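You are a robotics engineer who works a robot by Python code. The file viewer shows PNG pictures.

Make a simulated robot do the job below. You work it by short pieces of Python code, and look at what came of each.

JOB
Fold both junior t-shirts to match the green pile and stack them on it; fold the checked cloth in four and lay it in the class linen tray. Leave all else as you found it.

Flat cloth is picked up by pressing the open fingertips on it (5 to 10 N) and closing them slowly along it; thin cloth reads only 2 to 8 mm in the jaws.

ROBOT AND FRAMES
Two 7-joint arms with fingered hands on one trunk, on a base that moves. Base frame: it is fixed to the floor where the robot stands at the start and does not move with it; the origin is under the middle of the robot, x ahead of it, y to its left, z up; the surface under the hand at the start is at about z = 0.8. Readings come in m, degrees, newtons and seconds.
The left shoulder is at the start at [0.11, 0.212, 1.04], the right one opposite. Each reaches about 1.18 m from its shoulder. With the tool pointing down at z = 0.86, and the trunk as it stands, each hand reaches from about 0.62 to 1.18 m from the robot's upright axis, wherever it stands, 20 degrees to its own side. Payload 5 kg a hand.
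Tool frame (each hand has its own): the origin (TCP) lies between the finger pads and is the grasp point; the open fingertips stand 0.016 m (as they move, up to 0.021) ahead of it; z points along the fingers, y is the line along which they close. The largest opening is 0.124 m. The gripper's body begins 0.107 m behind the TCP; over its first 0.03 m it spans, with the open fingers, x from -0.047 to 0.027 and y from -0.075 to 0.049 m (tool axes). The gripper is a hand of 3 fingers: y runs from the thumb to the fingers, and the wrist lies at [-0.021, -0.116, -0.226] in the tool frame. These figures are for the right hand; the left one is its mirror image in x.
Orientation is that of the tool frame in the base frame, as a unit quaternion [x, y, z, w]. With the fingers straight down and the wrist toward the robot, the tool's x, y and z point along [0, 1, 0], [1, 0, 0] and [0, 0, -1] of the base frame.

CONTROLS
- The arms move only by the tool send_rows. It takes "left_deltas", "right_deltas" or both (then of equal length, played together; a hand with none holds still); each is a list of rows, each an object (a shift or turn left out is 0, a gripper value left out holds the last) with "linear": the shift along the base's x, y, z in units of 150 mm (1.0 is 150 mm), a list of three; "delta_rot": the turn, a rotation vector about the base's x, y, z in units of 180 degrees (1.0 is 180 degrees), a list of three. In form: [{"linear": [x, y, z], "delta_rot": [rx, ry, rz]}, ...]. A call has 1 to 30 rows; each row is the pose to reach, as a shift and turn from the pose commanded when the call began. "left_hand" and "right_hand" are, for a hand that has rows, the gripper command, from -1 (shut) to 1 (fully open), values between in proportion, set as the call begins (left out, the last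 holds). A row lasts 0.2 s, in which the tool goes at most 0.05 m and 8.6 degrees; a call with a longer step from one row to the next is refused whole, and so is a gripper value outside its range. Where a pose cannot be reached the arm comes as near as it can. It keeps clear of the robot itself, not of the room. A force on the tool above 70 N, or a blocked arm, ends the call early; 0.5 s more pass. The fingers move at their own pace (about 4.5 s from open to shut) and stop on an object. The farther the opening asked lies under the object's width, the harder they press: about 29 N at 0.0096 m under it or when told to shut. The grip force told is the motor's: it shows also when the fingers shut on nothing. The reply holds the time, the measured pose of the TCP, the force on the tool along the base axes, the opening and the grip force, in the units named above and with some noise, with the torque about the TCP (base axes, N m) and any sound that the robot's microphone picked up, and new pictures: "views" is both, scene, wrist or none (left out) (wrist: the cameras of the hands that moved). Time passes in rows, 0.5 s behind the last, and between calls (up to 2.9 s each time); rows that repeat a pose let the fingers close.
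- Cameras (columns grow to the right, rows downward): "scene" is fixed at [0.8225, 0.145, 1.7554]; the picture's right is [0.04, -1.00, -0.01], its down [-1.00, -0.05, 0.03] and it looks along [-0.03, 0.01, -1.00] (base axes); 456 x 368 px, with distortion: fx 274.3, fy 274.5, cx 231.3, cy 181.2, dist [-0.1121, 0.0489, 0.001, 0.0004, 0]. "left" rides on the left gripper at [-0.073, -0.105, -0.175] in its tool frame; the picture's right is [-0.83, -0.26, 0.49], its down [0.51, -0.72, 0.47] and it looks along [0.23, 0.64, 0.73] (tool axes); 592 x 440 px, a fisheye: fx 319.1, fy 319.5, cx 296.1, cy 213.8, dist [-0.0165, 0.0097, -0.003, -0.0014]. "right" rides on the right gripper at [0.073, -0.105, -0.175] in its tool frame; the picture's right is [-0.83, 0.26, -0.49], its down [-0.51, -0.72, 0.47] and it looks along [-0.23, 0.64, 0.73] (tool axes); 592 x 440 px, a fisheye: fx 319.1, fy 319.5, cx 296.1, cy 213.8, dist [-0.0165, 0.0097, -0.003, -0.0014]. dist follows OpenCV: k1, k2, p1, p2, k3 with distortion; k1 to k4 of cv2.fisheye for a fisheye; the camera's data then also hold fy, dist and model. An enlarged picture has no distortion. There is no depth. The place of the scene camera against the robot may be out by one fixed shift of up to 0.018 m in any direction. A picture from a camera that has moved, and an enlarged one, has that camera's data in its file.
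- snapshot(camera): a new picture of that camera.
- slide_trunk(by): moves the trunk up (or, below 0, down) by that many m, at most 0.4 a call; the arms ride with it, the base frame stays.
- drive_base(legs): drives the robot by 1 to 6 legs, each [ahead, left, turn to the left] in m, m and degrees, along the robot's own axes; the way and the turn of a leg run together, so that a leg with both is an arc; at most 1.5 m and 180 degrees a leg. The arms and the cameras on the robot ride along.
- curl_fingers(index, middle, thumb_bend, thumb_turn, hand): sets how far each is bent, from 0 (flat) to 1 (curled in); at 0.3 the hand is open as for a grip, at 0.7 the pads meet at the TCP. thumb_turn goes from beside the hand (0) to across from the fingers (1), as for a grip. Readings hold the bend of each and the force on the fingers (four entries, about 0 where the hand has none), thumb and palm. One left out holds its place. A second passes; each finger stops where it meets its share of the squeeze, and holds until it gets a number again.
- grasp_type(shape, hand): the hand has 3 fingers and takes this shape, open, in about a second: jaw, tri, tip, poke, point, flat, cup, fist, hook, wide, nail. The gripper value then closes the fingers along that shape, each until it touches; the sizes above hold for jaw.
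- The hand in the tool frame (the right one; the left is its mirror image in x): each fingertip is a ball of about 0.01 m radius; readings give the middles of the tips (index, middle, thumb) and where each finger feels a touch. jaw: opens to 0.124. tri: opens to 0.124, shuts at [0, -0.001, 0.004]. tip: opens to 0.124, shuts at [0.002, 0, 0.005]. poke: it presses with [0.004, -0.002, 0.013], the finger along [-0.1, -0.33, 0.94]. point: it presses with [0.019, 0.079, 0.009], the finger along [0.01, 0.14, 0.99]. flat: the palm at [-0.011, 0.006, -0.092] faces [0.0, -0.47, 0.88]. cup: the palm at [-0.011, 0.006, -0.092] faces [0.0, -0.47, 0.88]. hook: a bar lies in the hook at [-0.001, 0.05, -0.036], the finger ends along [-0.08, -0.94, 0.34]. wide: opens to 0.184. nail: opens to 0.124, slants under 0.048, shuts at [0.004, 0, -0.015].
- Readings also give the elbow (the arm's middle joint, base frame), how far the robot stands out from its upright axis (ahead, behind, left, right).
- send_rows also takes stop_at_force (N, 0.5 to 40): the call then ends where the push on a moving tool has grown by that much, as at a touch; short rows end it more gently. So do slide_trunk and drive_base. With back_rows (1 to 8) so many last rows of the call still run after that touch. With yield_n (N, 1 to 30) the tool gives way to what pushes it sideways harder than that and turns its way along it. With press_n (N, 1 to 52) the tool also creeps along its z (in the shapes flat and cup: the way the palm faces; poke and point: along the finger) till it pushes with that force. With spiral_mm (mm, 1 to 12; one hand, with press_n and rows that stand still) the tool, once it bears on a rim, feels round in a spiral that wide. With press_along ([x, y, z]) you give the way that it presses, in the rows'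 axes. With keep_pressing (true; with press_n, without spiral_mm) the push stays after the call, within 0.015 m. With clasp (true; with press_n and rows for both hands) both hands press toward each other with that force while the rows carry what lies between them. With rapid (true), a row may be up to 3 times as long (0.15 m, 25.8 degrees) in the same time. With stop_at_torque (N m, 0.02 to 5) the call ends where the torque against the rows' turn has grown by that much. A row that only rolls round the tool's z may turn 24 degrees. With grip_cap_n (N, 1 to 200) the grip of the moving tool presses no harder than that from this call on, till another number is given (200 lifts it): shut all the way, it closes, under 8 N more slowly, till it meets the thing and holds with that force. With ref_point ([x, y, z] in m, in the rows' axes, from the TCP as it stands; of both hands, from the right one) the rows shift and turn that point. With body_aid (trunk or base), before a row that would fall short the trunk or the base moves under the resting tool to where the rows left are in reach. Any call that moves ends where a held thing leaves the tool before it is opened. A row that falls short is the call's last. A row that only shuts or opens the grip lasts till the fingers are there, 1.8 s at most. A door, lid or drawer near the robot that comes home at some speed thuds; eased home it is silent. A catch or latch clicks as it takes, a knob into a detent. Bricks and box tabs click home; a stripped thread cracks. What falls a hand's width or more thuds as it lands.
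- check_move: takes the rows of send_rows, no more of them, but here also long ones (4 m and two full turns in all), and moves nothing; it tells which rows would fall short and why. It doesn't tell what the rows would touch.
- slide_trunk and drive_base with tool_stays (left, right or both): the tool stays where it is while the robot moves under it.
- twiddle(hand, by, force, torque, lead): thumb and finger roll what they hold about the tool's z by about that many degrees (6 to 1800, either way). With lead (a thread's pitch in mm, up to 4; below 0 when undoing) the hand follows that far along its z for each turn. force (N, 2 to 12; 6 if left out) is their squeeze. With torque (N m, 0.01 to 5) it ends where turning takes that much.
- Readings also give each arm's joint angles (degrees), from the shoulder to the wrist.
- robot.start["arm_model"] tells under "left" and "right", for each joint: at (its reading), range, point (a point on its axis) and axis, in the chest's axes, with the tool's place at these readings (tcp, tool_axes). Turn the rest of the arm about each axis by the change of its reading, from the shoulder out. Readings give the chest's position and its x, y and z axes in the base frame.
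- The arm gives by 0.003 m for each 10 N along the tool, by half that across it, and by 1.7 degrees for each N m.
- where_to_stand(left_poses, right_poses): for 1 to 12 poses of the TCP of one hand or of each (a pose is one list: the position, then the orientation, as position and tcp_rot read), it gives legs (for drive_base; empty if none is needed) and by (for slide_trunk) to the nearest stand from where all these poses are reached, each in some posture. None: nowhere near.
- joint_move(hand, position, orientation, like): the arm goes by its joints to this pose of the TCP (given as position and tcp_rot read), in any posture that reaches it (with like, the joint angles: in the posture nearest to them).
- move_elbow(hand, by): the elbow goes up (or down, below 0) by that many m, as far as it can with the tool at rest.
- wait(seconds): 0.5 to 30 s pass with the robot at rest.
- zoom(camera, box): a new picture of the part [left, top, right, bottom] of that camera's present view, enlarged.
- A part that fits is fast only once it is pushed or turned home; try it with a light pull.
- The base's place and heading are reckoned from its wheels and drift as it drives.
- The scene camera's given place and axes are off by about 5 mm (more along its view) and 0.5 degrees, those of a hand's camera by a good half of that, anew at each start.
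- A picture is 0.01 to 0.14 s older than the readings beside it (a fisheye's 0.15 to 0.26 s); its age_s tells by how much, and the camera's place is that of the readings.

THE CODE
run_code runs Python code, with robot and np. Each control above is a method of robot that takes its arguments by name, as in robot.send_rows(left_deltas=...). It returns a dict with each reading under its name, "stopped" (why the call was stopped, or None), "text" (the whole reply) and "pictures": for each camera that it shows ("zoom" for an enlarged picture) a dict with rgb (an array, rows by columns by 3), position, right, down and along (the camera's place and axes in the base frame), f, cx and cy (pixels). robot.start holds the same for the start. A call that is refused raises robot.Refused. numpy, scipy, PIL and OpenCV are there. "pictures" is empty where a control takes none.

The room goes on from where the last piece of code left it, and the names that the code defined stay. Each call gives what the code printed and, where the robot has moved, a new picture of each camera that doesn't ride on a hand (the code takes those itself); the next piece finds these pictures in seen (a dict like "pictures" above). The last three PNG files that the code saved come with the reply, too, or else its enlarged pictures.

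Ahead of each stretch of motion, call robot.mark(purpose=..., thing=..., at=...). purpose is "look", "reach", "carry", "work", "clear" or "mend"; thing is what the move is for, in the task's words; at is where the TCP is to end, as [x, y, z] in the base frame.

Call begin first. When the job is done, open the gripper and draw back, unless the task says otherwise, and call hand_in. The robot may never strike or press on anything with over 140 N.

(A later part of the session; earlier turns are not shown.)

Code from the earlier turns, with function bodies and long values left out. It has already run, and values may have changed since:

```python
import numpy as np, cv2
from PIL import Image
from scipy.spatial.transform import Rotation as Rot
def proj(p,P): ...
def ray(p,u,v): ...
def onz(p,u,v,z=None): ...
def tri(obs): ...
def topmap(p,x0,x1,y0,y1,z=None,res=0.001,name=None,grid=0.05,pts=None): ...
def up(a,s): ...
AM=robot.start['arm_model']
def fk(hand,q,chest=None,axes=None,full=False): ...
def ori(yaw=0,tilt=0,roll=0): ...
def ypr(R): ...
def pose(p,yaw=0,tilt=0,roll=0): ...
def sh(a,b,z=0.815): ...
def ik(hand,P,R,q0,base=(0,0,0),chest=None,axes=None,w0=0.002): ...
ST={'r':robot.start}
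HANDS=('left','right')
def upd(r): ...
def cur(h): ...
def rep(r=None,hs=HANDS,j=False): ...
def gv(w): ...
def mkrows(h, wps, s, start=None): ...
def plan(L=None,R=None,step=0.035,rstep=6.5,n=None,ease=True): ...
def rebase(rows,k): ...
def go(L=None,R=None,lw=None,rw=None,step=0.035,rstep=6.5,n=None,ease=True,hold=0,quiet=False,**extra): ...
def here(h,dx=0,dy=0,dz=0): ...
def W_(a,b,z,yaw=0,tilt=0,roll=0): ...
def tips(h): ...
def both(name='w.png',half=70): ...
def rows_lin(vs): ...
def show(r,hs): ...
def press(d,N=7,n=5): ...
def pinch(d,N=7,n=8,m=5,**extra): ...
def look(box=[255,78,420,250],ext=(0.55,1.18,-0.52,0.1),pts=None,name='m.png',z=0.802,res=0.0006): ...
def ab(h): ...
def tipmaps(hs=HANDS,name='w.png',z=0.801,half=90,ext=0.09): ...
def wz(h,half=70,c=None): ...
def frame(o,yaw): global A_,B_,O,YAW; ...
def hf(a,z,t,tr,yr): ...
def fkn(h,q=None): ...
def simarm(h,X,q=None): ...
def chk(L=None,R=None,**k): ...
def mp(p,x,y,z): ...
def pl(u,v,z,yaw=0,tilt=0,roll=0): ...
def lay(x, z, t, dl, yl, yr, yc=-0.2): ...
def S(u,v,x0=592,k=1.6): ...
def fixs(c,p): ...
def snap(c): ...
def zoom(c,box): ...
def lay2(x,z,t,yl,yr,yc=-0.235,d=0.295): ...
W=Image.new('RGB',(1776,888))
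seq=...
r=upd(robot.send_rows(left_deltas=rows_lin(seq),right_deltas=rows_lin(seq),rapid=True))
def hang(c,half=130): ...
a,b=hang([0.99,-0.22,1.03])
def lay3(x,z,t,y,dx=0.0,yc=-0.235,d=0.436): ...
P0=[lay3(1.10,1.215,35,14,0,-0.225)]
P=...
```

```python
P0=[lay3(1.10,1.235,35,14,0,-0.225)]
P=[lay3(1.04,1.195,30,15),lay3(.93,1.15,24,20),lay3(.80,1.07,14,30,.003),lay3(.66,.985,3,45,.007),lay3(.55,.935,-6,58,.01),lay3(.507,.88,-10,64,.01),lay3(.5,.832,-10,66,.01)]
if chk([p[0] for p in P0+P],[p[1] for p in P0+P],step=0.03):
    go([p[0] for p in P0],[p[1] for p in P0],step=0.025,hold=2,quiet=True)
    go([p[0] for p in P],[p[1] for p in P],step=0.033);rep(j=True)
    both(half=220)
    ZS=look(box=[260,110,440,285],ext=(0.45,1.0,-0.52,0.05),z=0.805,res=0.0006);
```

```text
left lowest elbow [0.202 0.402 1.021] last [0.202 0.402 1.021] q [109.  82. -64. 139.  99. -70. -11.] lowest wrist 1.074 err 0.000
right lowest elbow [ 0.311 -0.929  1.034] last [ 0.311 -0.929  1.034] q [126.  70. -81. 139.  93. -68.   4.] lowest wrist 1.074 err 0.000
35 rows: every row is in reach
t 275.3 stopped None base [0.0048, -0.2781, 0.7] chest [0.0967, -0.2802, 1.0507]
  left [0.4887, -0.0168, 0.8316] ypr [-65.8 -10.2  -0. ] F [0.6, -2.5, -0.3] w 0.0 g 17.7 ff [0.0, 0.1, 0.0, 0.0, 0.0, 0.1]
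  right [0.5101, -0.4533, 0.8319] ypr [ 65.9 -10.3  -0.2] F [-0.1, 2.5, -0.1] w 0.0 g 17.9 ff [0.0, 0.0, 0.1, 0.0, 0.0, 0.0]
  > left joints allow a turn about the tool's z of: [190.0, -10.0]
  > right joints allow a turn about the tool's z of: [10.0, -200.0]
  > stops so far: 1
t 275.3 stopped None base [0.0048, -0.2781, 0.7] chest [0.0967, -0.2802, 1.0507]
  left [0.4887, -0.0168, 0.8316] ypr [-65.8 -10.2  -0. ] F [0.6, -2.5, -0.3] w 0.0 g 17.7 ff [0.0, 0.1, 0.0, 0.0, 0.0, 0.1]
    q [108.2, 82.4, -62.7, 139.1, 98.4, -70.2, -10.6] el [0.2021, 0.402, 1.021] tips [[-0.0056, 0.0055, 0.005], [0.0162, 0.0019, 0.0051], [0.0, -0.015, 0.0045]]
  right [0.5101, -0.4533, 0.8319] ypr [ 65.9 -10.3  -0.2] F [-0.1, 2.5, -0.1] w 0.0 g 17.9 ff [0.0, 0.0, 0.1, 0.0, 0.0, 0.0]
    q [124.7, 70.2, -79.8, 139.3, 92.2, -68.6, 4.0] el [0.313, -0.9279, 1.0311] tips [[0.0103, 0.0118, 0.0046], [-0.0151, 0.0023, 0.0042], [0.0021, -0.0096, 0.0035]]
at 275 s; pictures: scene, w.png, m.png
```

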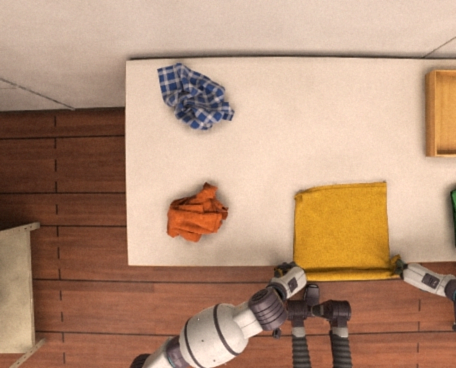

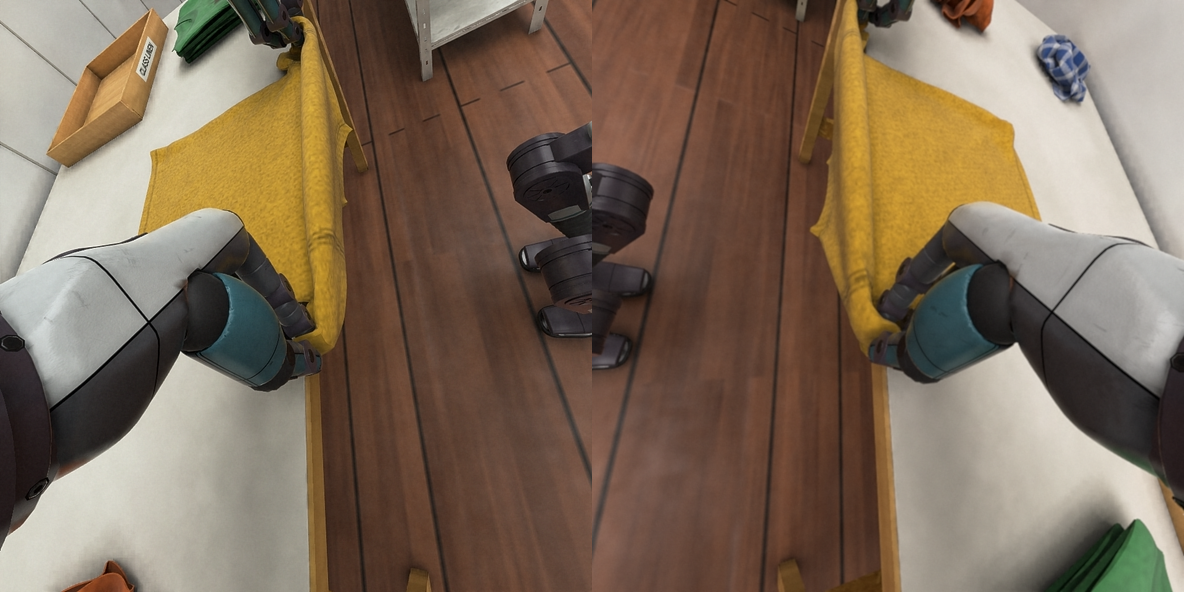

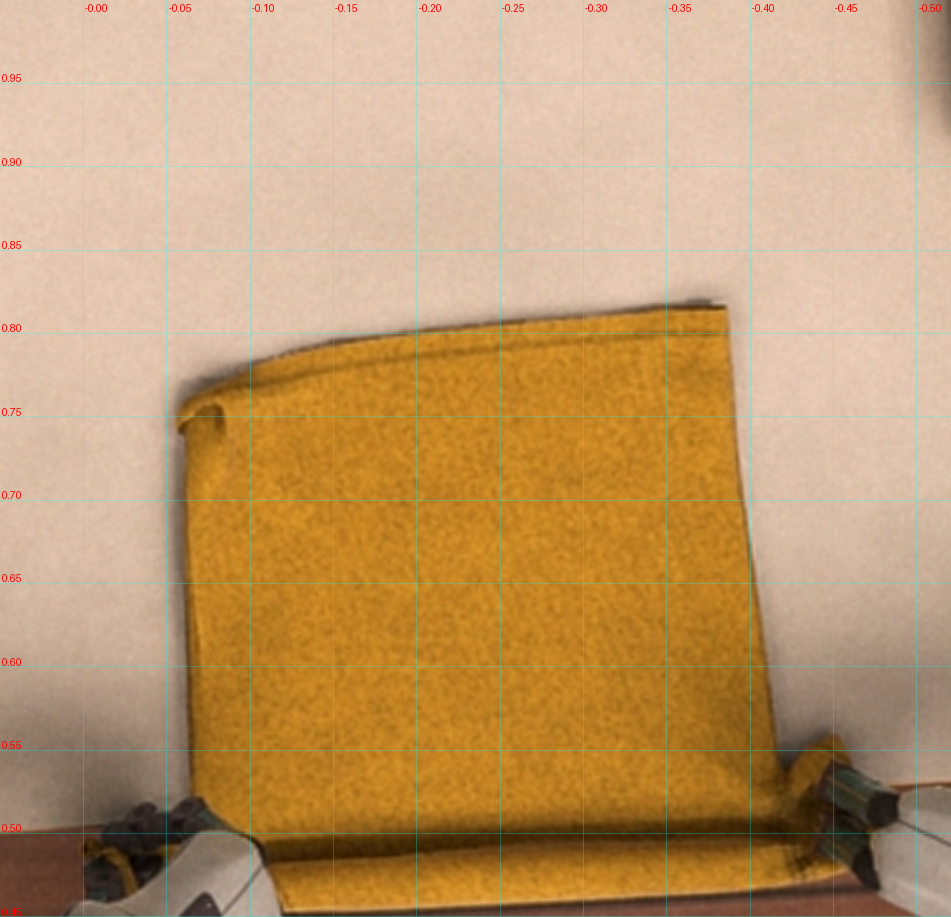

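```python
P=[lay3(.54,.828,-6,55,.01),lay3(.585,.826,0,40,.01)]
if chk([p[0] for p in P],[p[1] for p in P],step=0.02):
    go([p[0] for p in P],[p[1] for p in P],step=0.02,hold=1)
    both(half=220)
    ZS=look(box=[260,110,440,285],ext=(0.45,1.0,-0.52,0.05),z=0.805,res=0.0006);
```

```text
left lowest elbow [0.204 0.402 1.015] last [0.204 0.402 1.015] q [106.  82. -64. 136.  82. -59.  15.] lowest wrist 1.052 err 0.000
right lowest elbow [ 0.307 -0.931  1.022] last [ 0.307 -0.931  1.022] q [122.  71. -80. 136.  73. -61.  30.] lowest wrist 1.052 err 0.000
6 rows: every row is in reach
t 277.2 stopped None base [0.0048, -0.2781, 0.7] chest [0.0964, -0.2805, 1.0513]
  left [0.5762, -0.0173, 0.8262] ypr [-40.3   0.2  -0.5] F [0.0, -0.7, -0.3] w 0.0 g 18.2 ff [0.0, 0.1, 0.0, 0.0, 0.1, 0.0]
  right [0.5949, -0.4524, 0.8262] ypr [40.3  0.3 -0. ] F [-0.2, 0.6, 0.2] w 0.0 g 18.2 ff [0.0, 0.1, 0.0, 0.0, 0.0, 0.1]
  > left joints allow a turn about the tool's z of: [200.0, -40.0]
  > right joints allow a turn about the tool's z of: [130.0, -210.0]
  > stops so far: 1
at 277 s; pictures: scene, w.png, m.png
```

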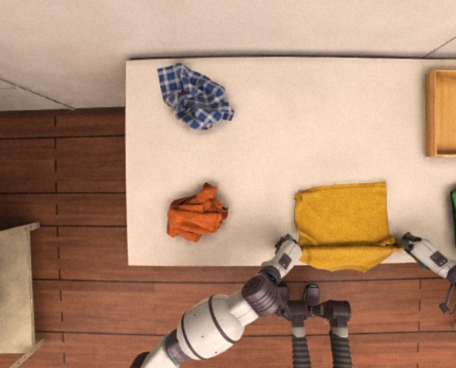

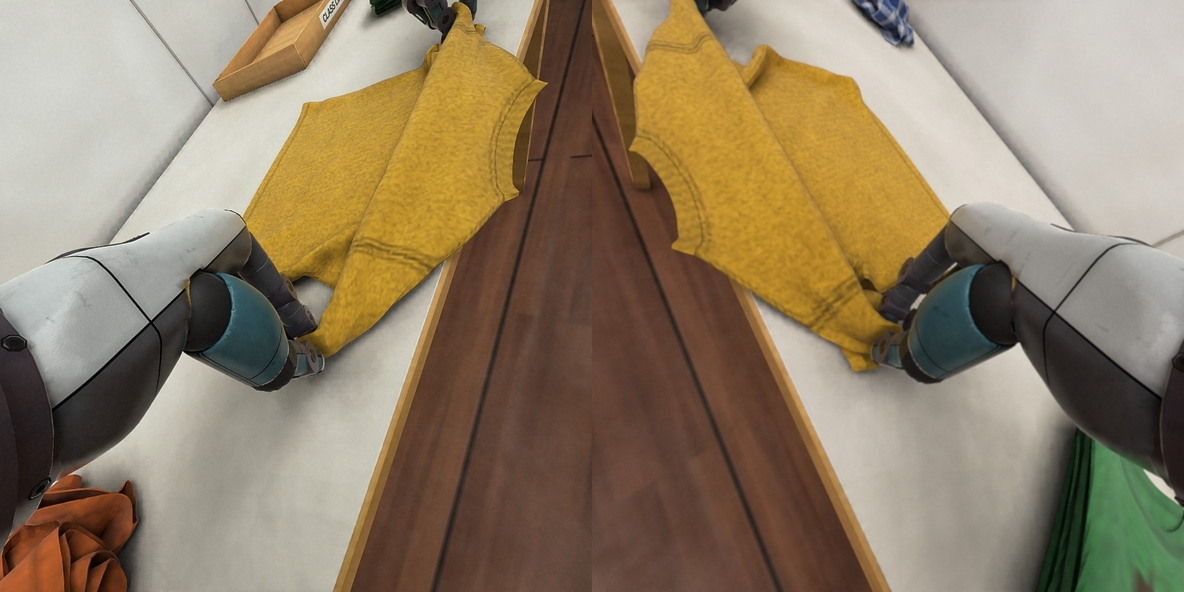

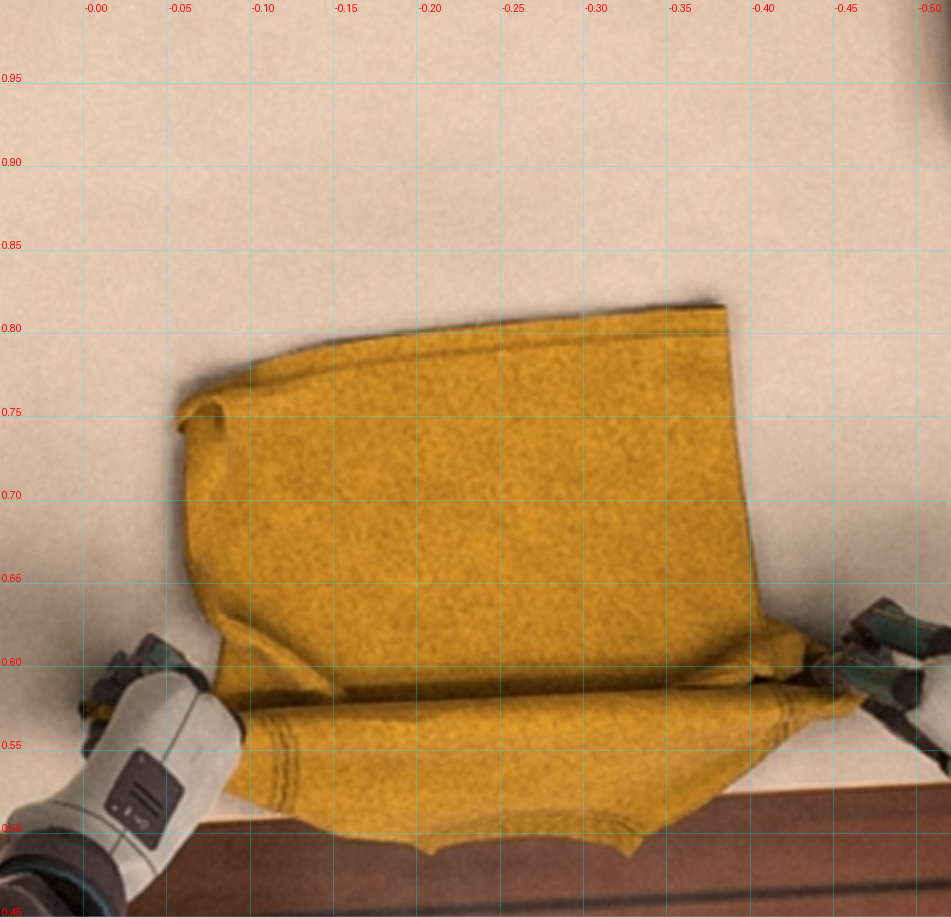

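```python
go([here('left',0,0,0.002)],lw=0.036,n=1,hold=4,quiet=True)
Lw=[[0.578,-0.018,0.87,-42,0,0],[0.70,-0.17,0.89,-70,0,0],[0.765,-0.255,0.86,-84,0,0],[0.767,-0.258,0.828,-85,0,0]]
if chk(Lw,step=0.035):
    go(Lw,lw=0.11,step=0.035,quiet=True)
    press({'left':[0,0,-0.012]},N=5,n=4)
    p0=cur('left')[0]
    rows=[{'linear':[0.15*i/12/0.15,-0.022*i/12/0.15,0],'delta_rot':[0,0,-5*i/12/180]} for i in range(1,13)]
    r=upd(robot.send_rows(left_deltas=rows,press_n=5));show(r,HANDS)
    both(half=220)
    ZS=look(box=[260,110,440,285],ext=(0.45,1.05,-0.52,0.05),z=0.805,res=0.0006);
```

```text
left lowest elbow [0.504 0.189 0.942] last [0.504 0.189 0.942] q [113.  36. -66.  96.  97. -73. -30.] lowest wrist 1.053 err 0.000
14 rows: every row is in reach
t 283.0 stopped None base [0.0048, -0.2781, 0.7] chest [0.0964, -0.2803, 1.0507]
  left [0.7673, -0.2583, 0.8127] ypr [-85.3   0.5   0.1] F [0.6, 0.4, 5.1] w 0.1092 g 0.0 ff [0.0, 0.0, 0.0, 0.0, 0.0, 0.1]
  > stops so far: 1
t 285.9 stopped None base [0.0048, -0.2782, 0.7] chest [0.0961, -0.2802, 1.0507]
  left [0.9163, -0.2813, 0.8127] ypr [-90.3   0.3  -0.2] F [-2.4, 0.0, 5.1] w 0.106 g 0.3 ff [0.0, 0.0, 0.1, 0.0, 0.1, 0.0]
  right [0.5946, -0.4526, 0.8266] ypr [40.3  0.4 -0.1] F [0.8, 0.2, -0.1] w 0.0 g 18.3 ff [0.0, 0.1, 0.1, 0.1, 0.0, 0.0]
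  > stops so far: 1
at 286 s; pictures: scene, w.png, m.png
```

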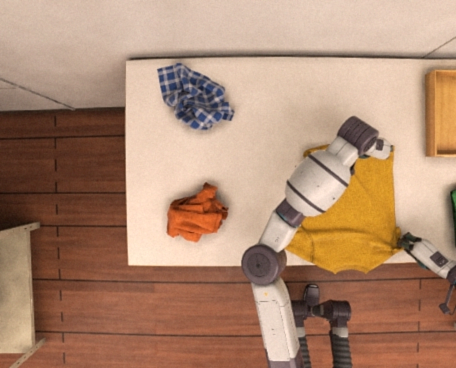

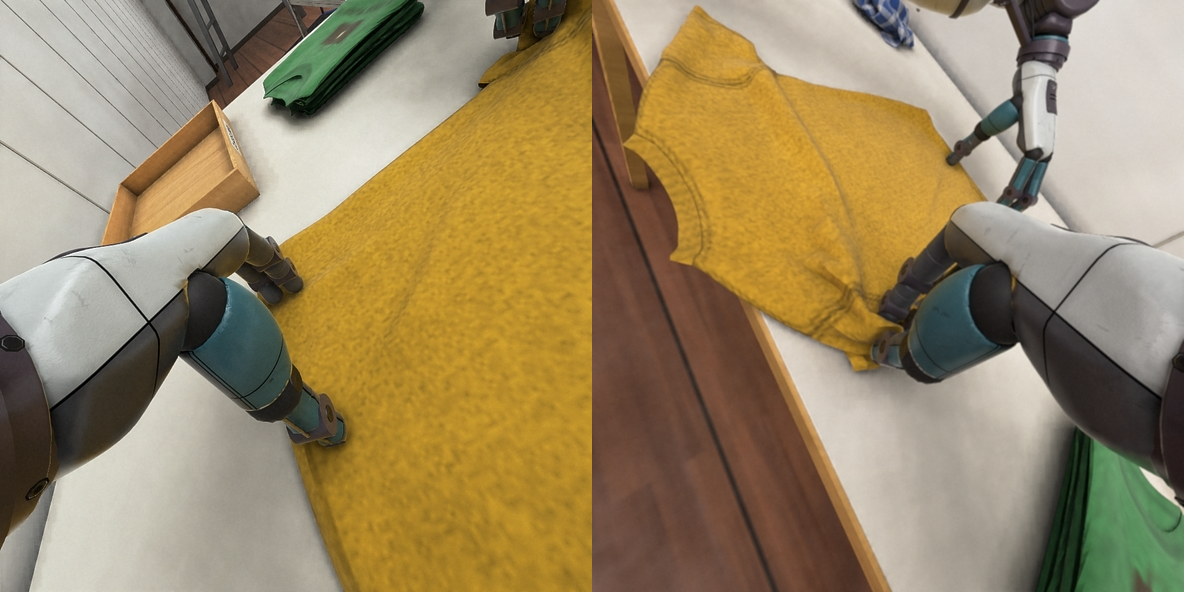

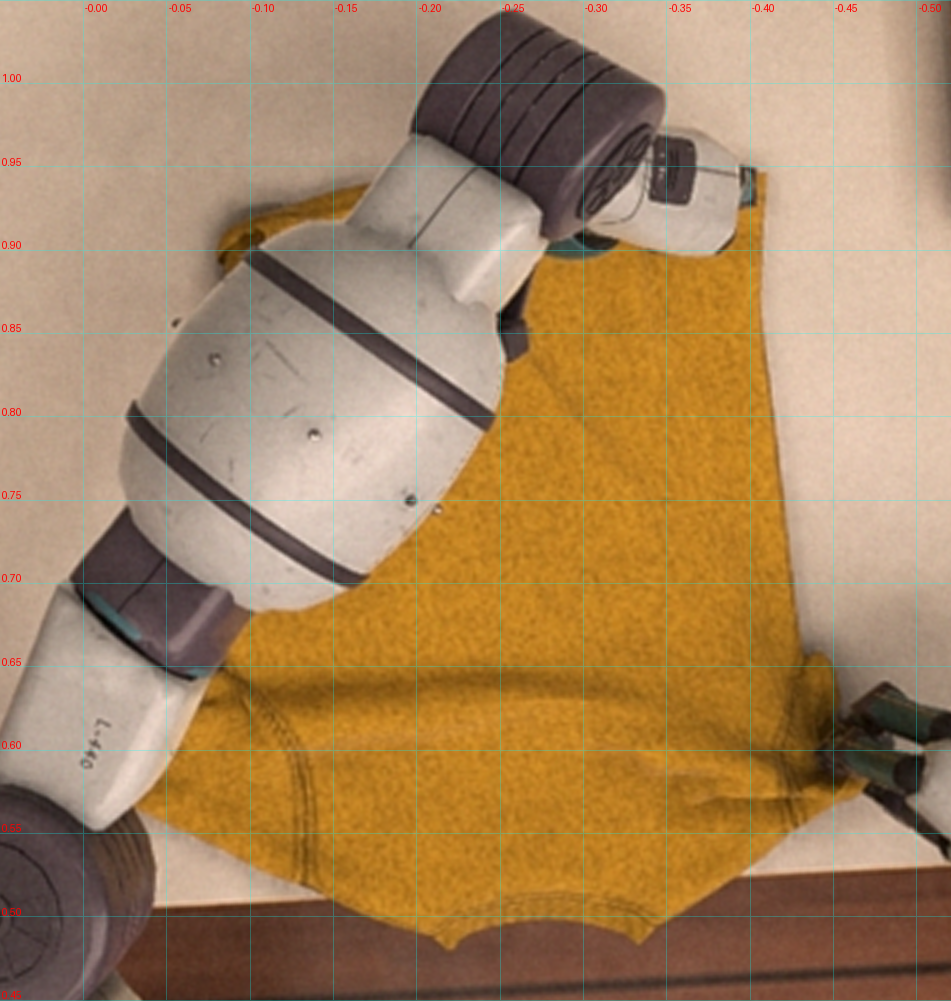

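```python
Lw=[here('left',0.092,0.004,0)];Rw=[here('right',0.072,-0.004,0)]
if chk(Lw,Rw,step=0.012):
    # left keeps its push by position (table is level); right rides along
    Lw=[here('left',0.092,0.004,-0.0015)]
    go(Lw,Rw,step=0.012,hold=1)
    both(half=220)
```

```text
left lowest elbow [0.567 0.055 0.958] last [ 0.586 -0.129  1.044] q [126.  -1. -64.  13. 100. -86. -79.] lowest wrist 1.037 err 0.003
right lowest elbow [ 0.341 -0.913  1.019] last [ 0.341 -0.913  1.019] q [122.  66. -81. 126.  76. -59.  23.] lowest wrist 1.051 err 0.000
10 rows: every row is in reach
t 288.6 stopped None base [0.0048, -0.2781, 0.7] chest [0.096, -0.2801, 1.0504]
  left [1.0058, -0.2772, 0.813] ypr [-90.3   0.3  -0.1] F [-4.1, -1.0, 6.4] w 0.1069 g 0.8 ff [0.0, 0.0, 0.0, 0.0, 0.0, 0.1]
  right [0.6666, -0.4571, 0.8272] ypr [40.1  0.1  0. ] F [2.6, 0.6, -0.2] w 0.0 g 17.7 ff [0.1, 0.0, 0.0, 0.0, 0.0, 0.0]
  > left joints allow a turn about the tool's z of: [0.0, -170.0]
  > right joints allow a turn about the tool's z of: [140.0, -200.0]
  > stops so far: 1
at 289 s; pictures: scene, w.png
```

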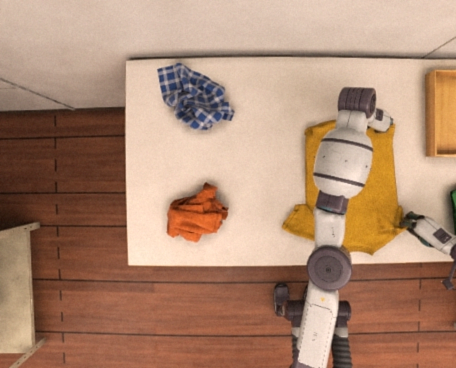

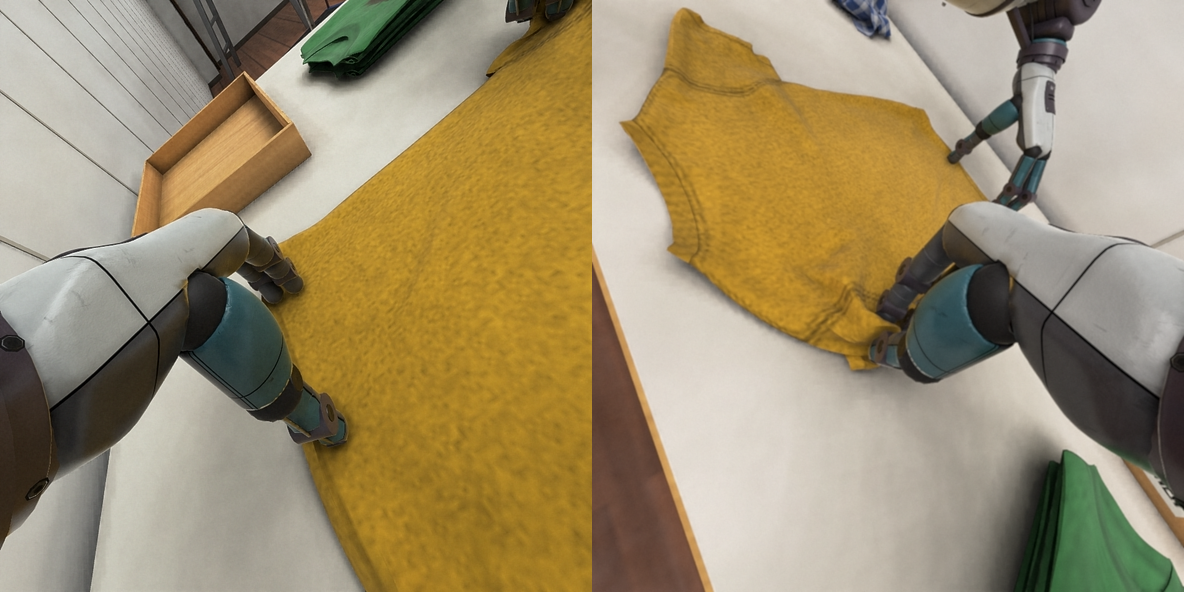

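```python
go([here('left',-0.002,0,0.02)],[here('right',0.004,0,0.002)],rw=0.04,n=3,hold=2,quiet=True)
Lw=[[0.985,-0.24,0.89,-85,0,0],[0.90,0.02,0.93,-70,0,0]]
Rw=[[0.672,-0.462,0.875,42,0,0],[0.70,-0.53,0.92,62,0,0]]
if chk(Lw,Rw):
    go(Lw,Rw,hold=1)
    a=wz('left',80,c=[0.98,-0.09,0.81]);b=wz('right',80,c=[0.67,-0.43,0.81])
    W=Image.new('RGB',(1776,888));W.paste(up(a['rgb'],1.5),(0,0));W.paste(up(b['rgb'],1.5),(888,0));W.save('w.png')
    ZS=look(box=[260,100,440,270],ext=(0.5,1.1,-0.55,0.08),z=0.803,res=0.0006);
```

```text
left lowest elbow [0.474 0.244 1.016] last [0.474 0.244 1.016] q [123.  44. -63.  68. 104. -84. -47.] lowest wrist 1.092 err 0.410
right lowest elbow [ 0.345 -0.912  1.024] last [ 0.334 -0.918  1.042] q [127.  67. -75. 111. 106. -68. -18.] lowest wrist 1.063 err 0.000
13 rows: every row is in reach
t 293.0 stopped None base [0.0048, -0.2782, 0.7] chest [0.097, -0.2804, 1.0502]
  left [0.9006, 0.0195, 0.9296] ypr [-70.2   0.2   0.2] F [0.3, -0.2, -0.4] w 0.1123 g 0.1 ff [0.0, 0.1, 0.1, 0.0, 0.0, 0.1]
  right [0.7, -0.5295, 0.9196] ypr [62.2  0.4 -0.3] F [0.0, 0.0, -0.3] w 0.0403 g 0.0 ff [0.0, 0.0, 0.0, 0.0, 0.1, 0.0]
  > left joints allow a turn about the tool's z of: [50.0, -220.0]
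  > right joints allow a turn about the tool's z of: [180.0, -160.0]
  > stops so far: 1
at 293 s; pictures: scene, w.png, m.png
```

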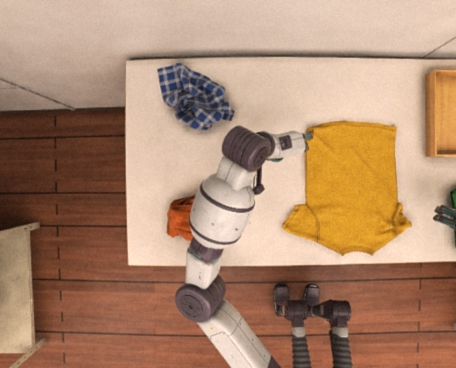

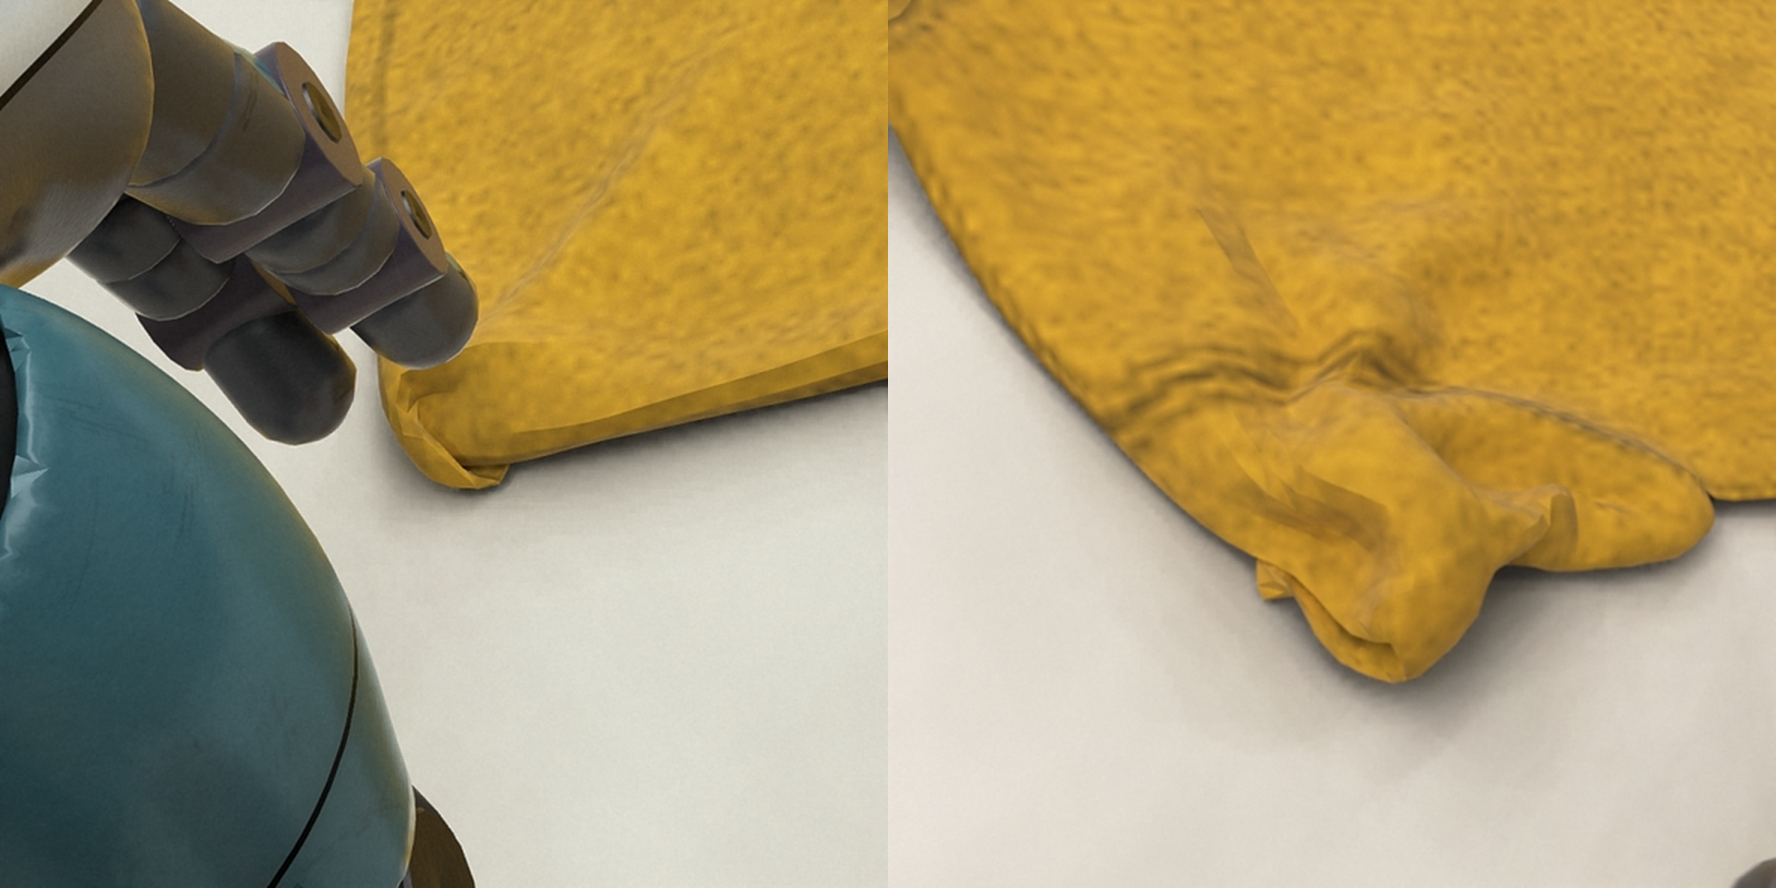

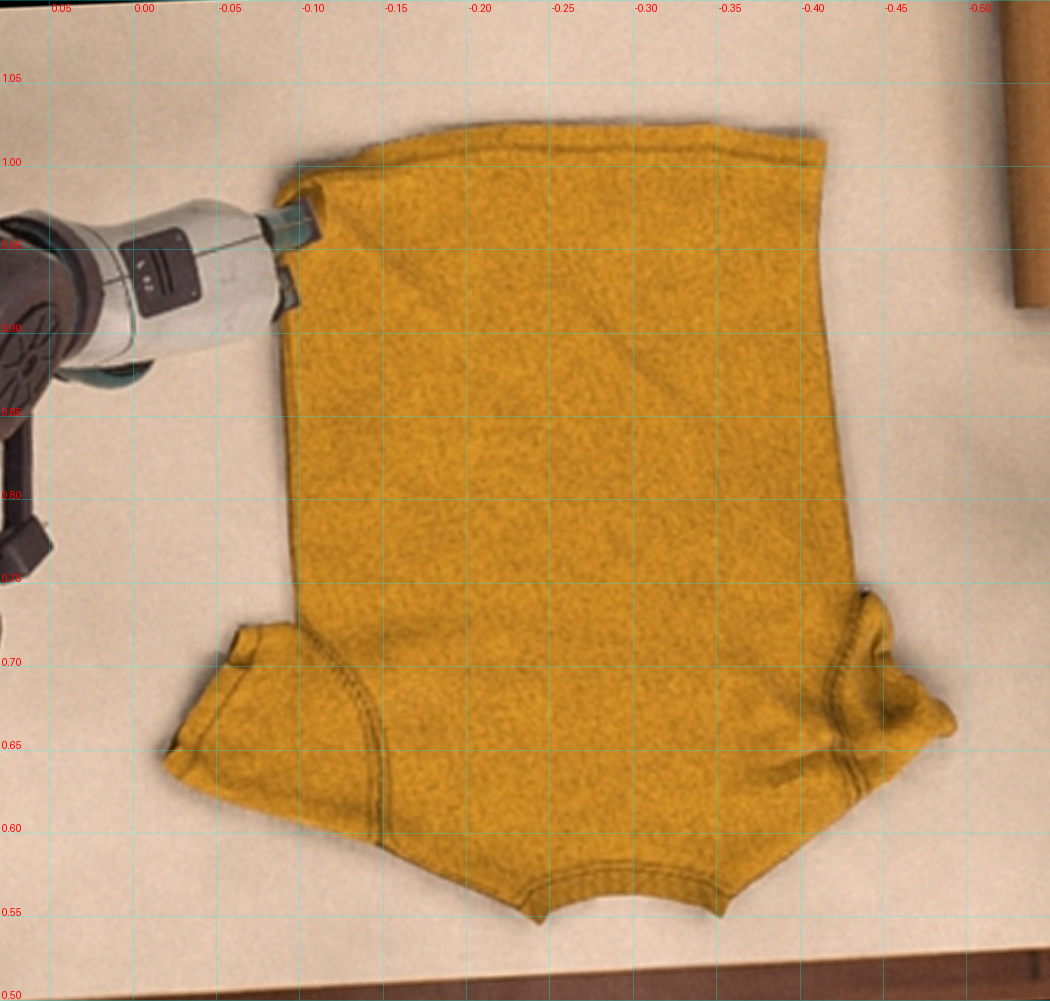

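```python
def simarm(h,X,q=None):
    q=np.array(ST['r'][h+'_joint angles'] if q is None else q,float);rg=np.array(AM[h]['range']);out=[]
    for x in X:
        R=ori(*x[3:])
        for it in range(25):
            P,T,pts,ax=fkn(h,q)
            J=np.vstack([np.cross(ax,P-pts).T,ax.T]);e=np.r_[x[:3]-P,(R*Rot.from_matrix(T).inv()).as_rotvec()]
            if np.linalg.norm(e)<2e-4: break
            dq=np.degrees(J.T@np.linalg.solve(J@J.T+1e-4*np.eye(6),e));dq*=min(1,4/np.abs(dq).max())
            q=np.clip(q+dq,rg[:,0],rg[:,1])
        out.append((q.copy(),pts[3].copy(),np.linalg.norm(e[:3]),pts[5].copy()))
    return out
Lw=[[0.78,-0.22,0.93,-80,0,0],[0.67,-0.44,0.89,-85,0,0],[0.667,-0.466,0.85,-85,0,0]]
Rw=[[0.86,-0.53,0.93,72,0,0],[0.975,-0.41,0.885,82,0,0],[0.988,-0.393,0.835,84,0,0]]
Lf=[[0.665,-0.44,0.83,-85,0,0],[0.66,-0.39,0.885,-85,15,0],[0.655,-0.32,0.835,-85,30,0]]
Rf=[[0.988,-0.375,0.82,84,0,0],[0.986,-0.355,0.845,82,-6,0],[0.984,-0.33,0.826,80,-14,0]]
chk(Lw+Lf,Rw+Rf)
```

```text
left lowest elbow [0.419 0.245 0.845] last [0.419 0.245 0.845] q [ 94.  44. -55. 116. 102. -48. -32.] lowest wrist 0.972 err 0.000
right lowest elbow [ 0.575 -0.624  1.013] last [ 0.588 -0.564  1.044] q [129.  13. -84.  41. 104. -80. -53.] lowest wrist 1.046 err 0.000
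27 rows: every row is in reach
at 293 s; pictures: scene
```

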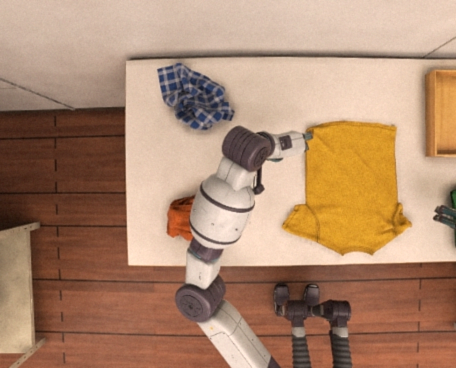

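```python
robot.mark(purpose='reach',thing='yellow t-shirt',at=[0.667,-0.466,0.815])
r=upd(robot.move_elbow(hand='left',by=0.11));rep(hs=['left'],j=True)
if chk(Lw+Lf,Rw+Rf):
    go(Lw,Rw,lw=0.036,rw=0.026,hold=1)
    tipmaps(z=0.804)
```

```text
t 294.8 stopped None base [0.0048, -0.2781, 0.7] chest [0.0966, -0.2802, 1.0525]
  left [0.9006, 0.0201, 0.9292] ypr [-70.2   0.2   0.2] F [0.5, -0.1, -0.2] w 0.1123 g 0.0 ff [0.0, 0.0, 0.1, 0.0, 0.1, 0.0]
    q [142.0, 46.4, -99.2, 67.6, 127.6, -70.6, -54.0] el [0.4549, 0.256, 1.1169] tips [[-0.0093, 0.066, 0.0051], [0.0149, 0.0652, 0.0042], [-0.0002, -0.0663, 0.0046]]
left lowest elbow [0.439 0.279 0.997] last [0.439 0.279 0.997] q [121.  50. -90. 116. 125. -28. -47.] lowest wrist 0.972 err 0.000
right lowest elbow [ 0.574 -0.624  1.015] last [ 0.588 -0.564  1.045] q [129.  13. -84.  41. 104. -80. -53.] lowest wrist 1.046 err 0.000
27 rows: every row is in reach
t 299.4 stopped None base [0.0048, -0.2781, 0.7] chest [0.0971, -0.2805, 1.05]
  left [0.6665, -0.4662, 0.8499] ypr [-85.   -0.   -0.5] F [0.0, -0.2, -0.4] w 0.0366 g 0.1 ff [0.1, 0.0, 0.1, 0.1, 0.1, 0.0]
  right [0.9875, -0.3938, 0.8351] ypr [83.7 -0.3  0.1] F [-0.1, -0.2, 0.0] w 0.0272 g 0.1 ff [0.0, 0.0, 0.0, 0.1, 0.0, 0.0]
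  > left joints allow a turn about the tool's z of: [80.0, -90.0]
  > right joints allow a turn about the tool's z of: [170.0, -10.0]
  > stops so far: 1
at 299 s; pictures: scene, w.png
```

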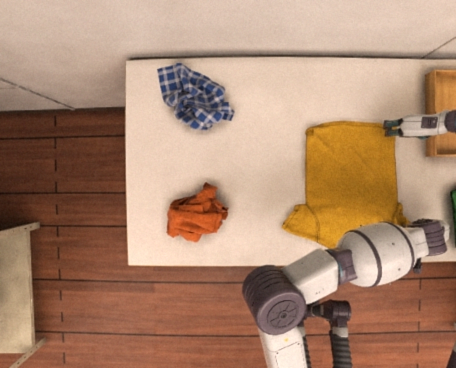

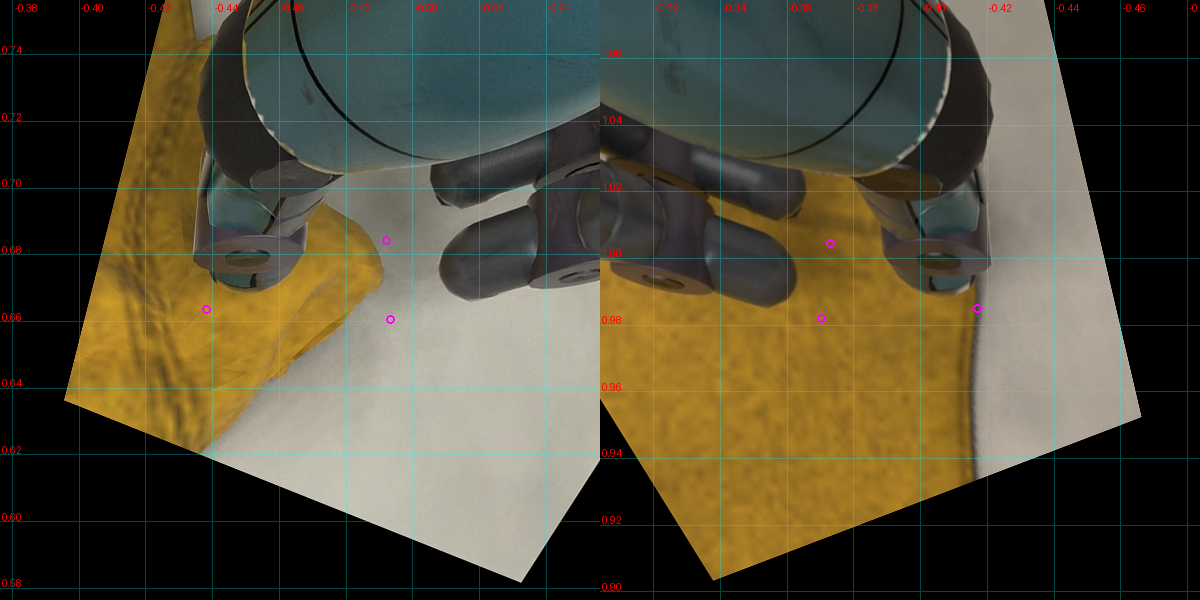

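```python
press({'left':[0.002,0.002,-0.031],'right':[0.002,0.0,-0.018]},N=6,n=5)
pinch({'left':[-0.001,0.013,0],'right':[0.002,0.015,0]},N=6,n=8,grip_cap_n=14);rep(j=True)
both(name='w0.png',half=70)
robot.mark(purpose='work',thing='yellow t-shirt',at=[0.986,-0.333,0.826])
Lf=[[0.667,-0.44,0.845,-85,4,0],[0.662,-0.395,0.876,-85,15,0],[0.658,-0.35,0.866,-85,24,0],[0.656,-0.32,0.838,-85,30,0]]
Rf=[[0.991,-0.374,0.828,84,-2,0],[0.989,-0.36,0.842,83,-7,0],[0.987,-0.344,0.838,81,-11,0],[0.986,-0.333,0.826,80,-14,0]]
if chk(Lf,Rf,step=0.018,rstep=4):
    go(Lf,Rf,step=0.018,rstep=4,hold=1)
    both(half=170)
    ZS=look(box=[260,100,440,270],ext=(0.5,1.1,-0.55,0.08),z=0.808,res=0.0006,pts=[(0.58,-0.384),(0.78,-0.366),(1.01,-0.346)]);
```

```text
t 300.5 stopped None base [0.0048, -0.2781, 0.7] chest [0.0959, -0.2801, 1.0501]
  left [0.6683, -0.4642, 0.8152] ypr [-84.8  -0.2  -0.3] F [-0.3, 0.4, 6.4] w 0.0369 g 0.1 ff [0.1, 0.0, 0.0, 0.0, 0.1, 0.0]
  right [0.9895, -0.3932, 0.8128] ypr [83.7 -0.1  0.1] F [0.2, 0.5, 6.3] w 0.0274 g 0.0 ff [0.0, 0.0, 0.0, 0.1, 0.1, 0.0]
  > stops so far: 1
t 302.6 stopped None base [0.0048, -0.2781, 0.7] chest [0.0954, -0.2802, 1.0501]
  left [0.6673, -0.4525, 0.8163] ypr [-84.8  -0.1  -0.2] F [-0.1, -1.2, 8.9] w 0.0 g 12.8 ff [0.1, 0.1, 0.0, 0.1, 0.1, 0.1]
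  right [0.9911, -0.3787, 0.8131] ypr [83.8 -0.2 -0. ] F [0.0, -0.7, 6.3] w 0.0 g 14.0 ff [0.1, 0.0, 0.0, 0.0, 0.0, 0.0]
  > stops so far: 1
t 302.6 stopped None base [0.0048, -0.2781, 0.7] chest [0.0954, -0.2802, 1.0501]
  left [0.6673, -0.4525, 0.8163] ypr [-84.8  -0.1  -0.2] F [-0.1, -1.2, 8.9] w 0.0 g 12.8 ff [0.1, 0.1, 0.0, 0.1, 0.1, 0.1]
    q [144.3, 21.1, -108.5, 103.1, 109.3, -38.2, -11.5] el [0.5549, 0.0751, 1.1511] tips [[-0.0091, 0.0064, 0.0063], [0.0165, 0.0069, 0.0065], [-0.0013, -0.0157, 0.0051]]
  right [0.9911, -0.3787, 0.8131] ypr [83.8 -0.2 -0. ] F [0.0, -0.7, 6.3] w 0.0 g 14.0 ff [0.1, 0.0, 0.0, 0.0, 0.0, 0.0]
    q [123.6, 19.6, -74.9, 40.8, 109.9, -78.7, -65.2] el [0.576, -0.6161, 1.0059] tips [[0.0074, 0.0056, 0.0058], [-0.0154, 0.0024, 0.0045], [0.0001, -0.0113, 0.0049]]
left lowest elbow [0.439 0.278 0.997] last [0.439 0.278 0.997] q [121.  50. -89. 115. 126. -28. -46.] lowest wrist 0.975 err 0.000
right lowest elbow [ 0.575 -0.615  1.01 ] last [ 0.587 -0.56   1.041] q [128.  13. -82.  39. 103. -81. -54.] lowest wrist 1.043 err 0.000
12 rows: every row is in reach
t 305.9 stopped None base [0.0048, -0.2781, 0.7] chest [0.0967, -0.2803, 1.0501]
  left [0.6563, -0.3184, 0.8336] ypr [-84.9  30.   -0.2] F [0.5, 0.4, -0.2] w 0.0 g 14.1 ff [0.1, 0.0, 0.0, 0.0, 0.0, 0.0]
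  right [0.9865, -0.3322, 0.8226] ypr [ 80.2 -13.8  -0.1] F [0.2, -0.2, 0.0] w 0.0 g 14.0 ff [0.1, 0.0, 0.0, 0.1, 0.0, 0.1]
  > left joints allow a turn about the tool's z of: [160.0, -10.0]
  > right joints allow a turn about the tool's z of: [170.0, -10.0]
  > stops so far: 1
at 306 s; pictures: scene, w0.png, w.png, m.png
```

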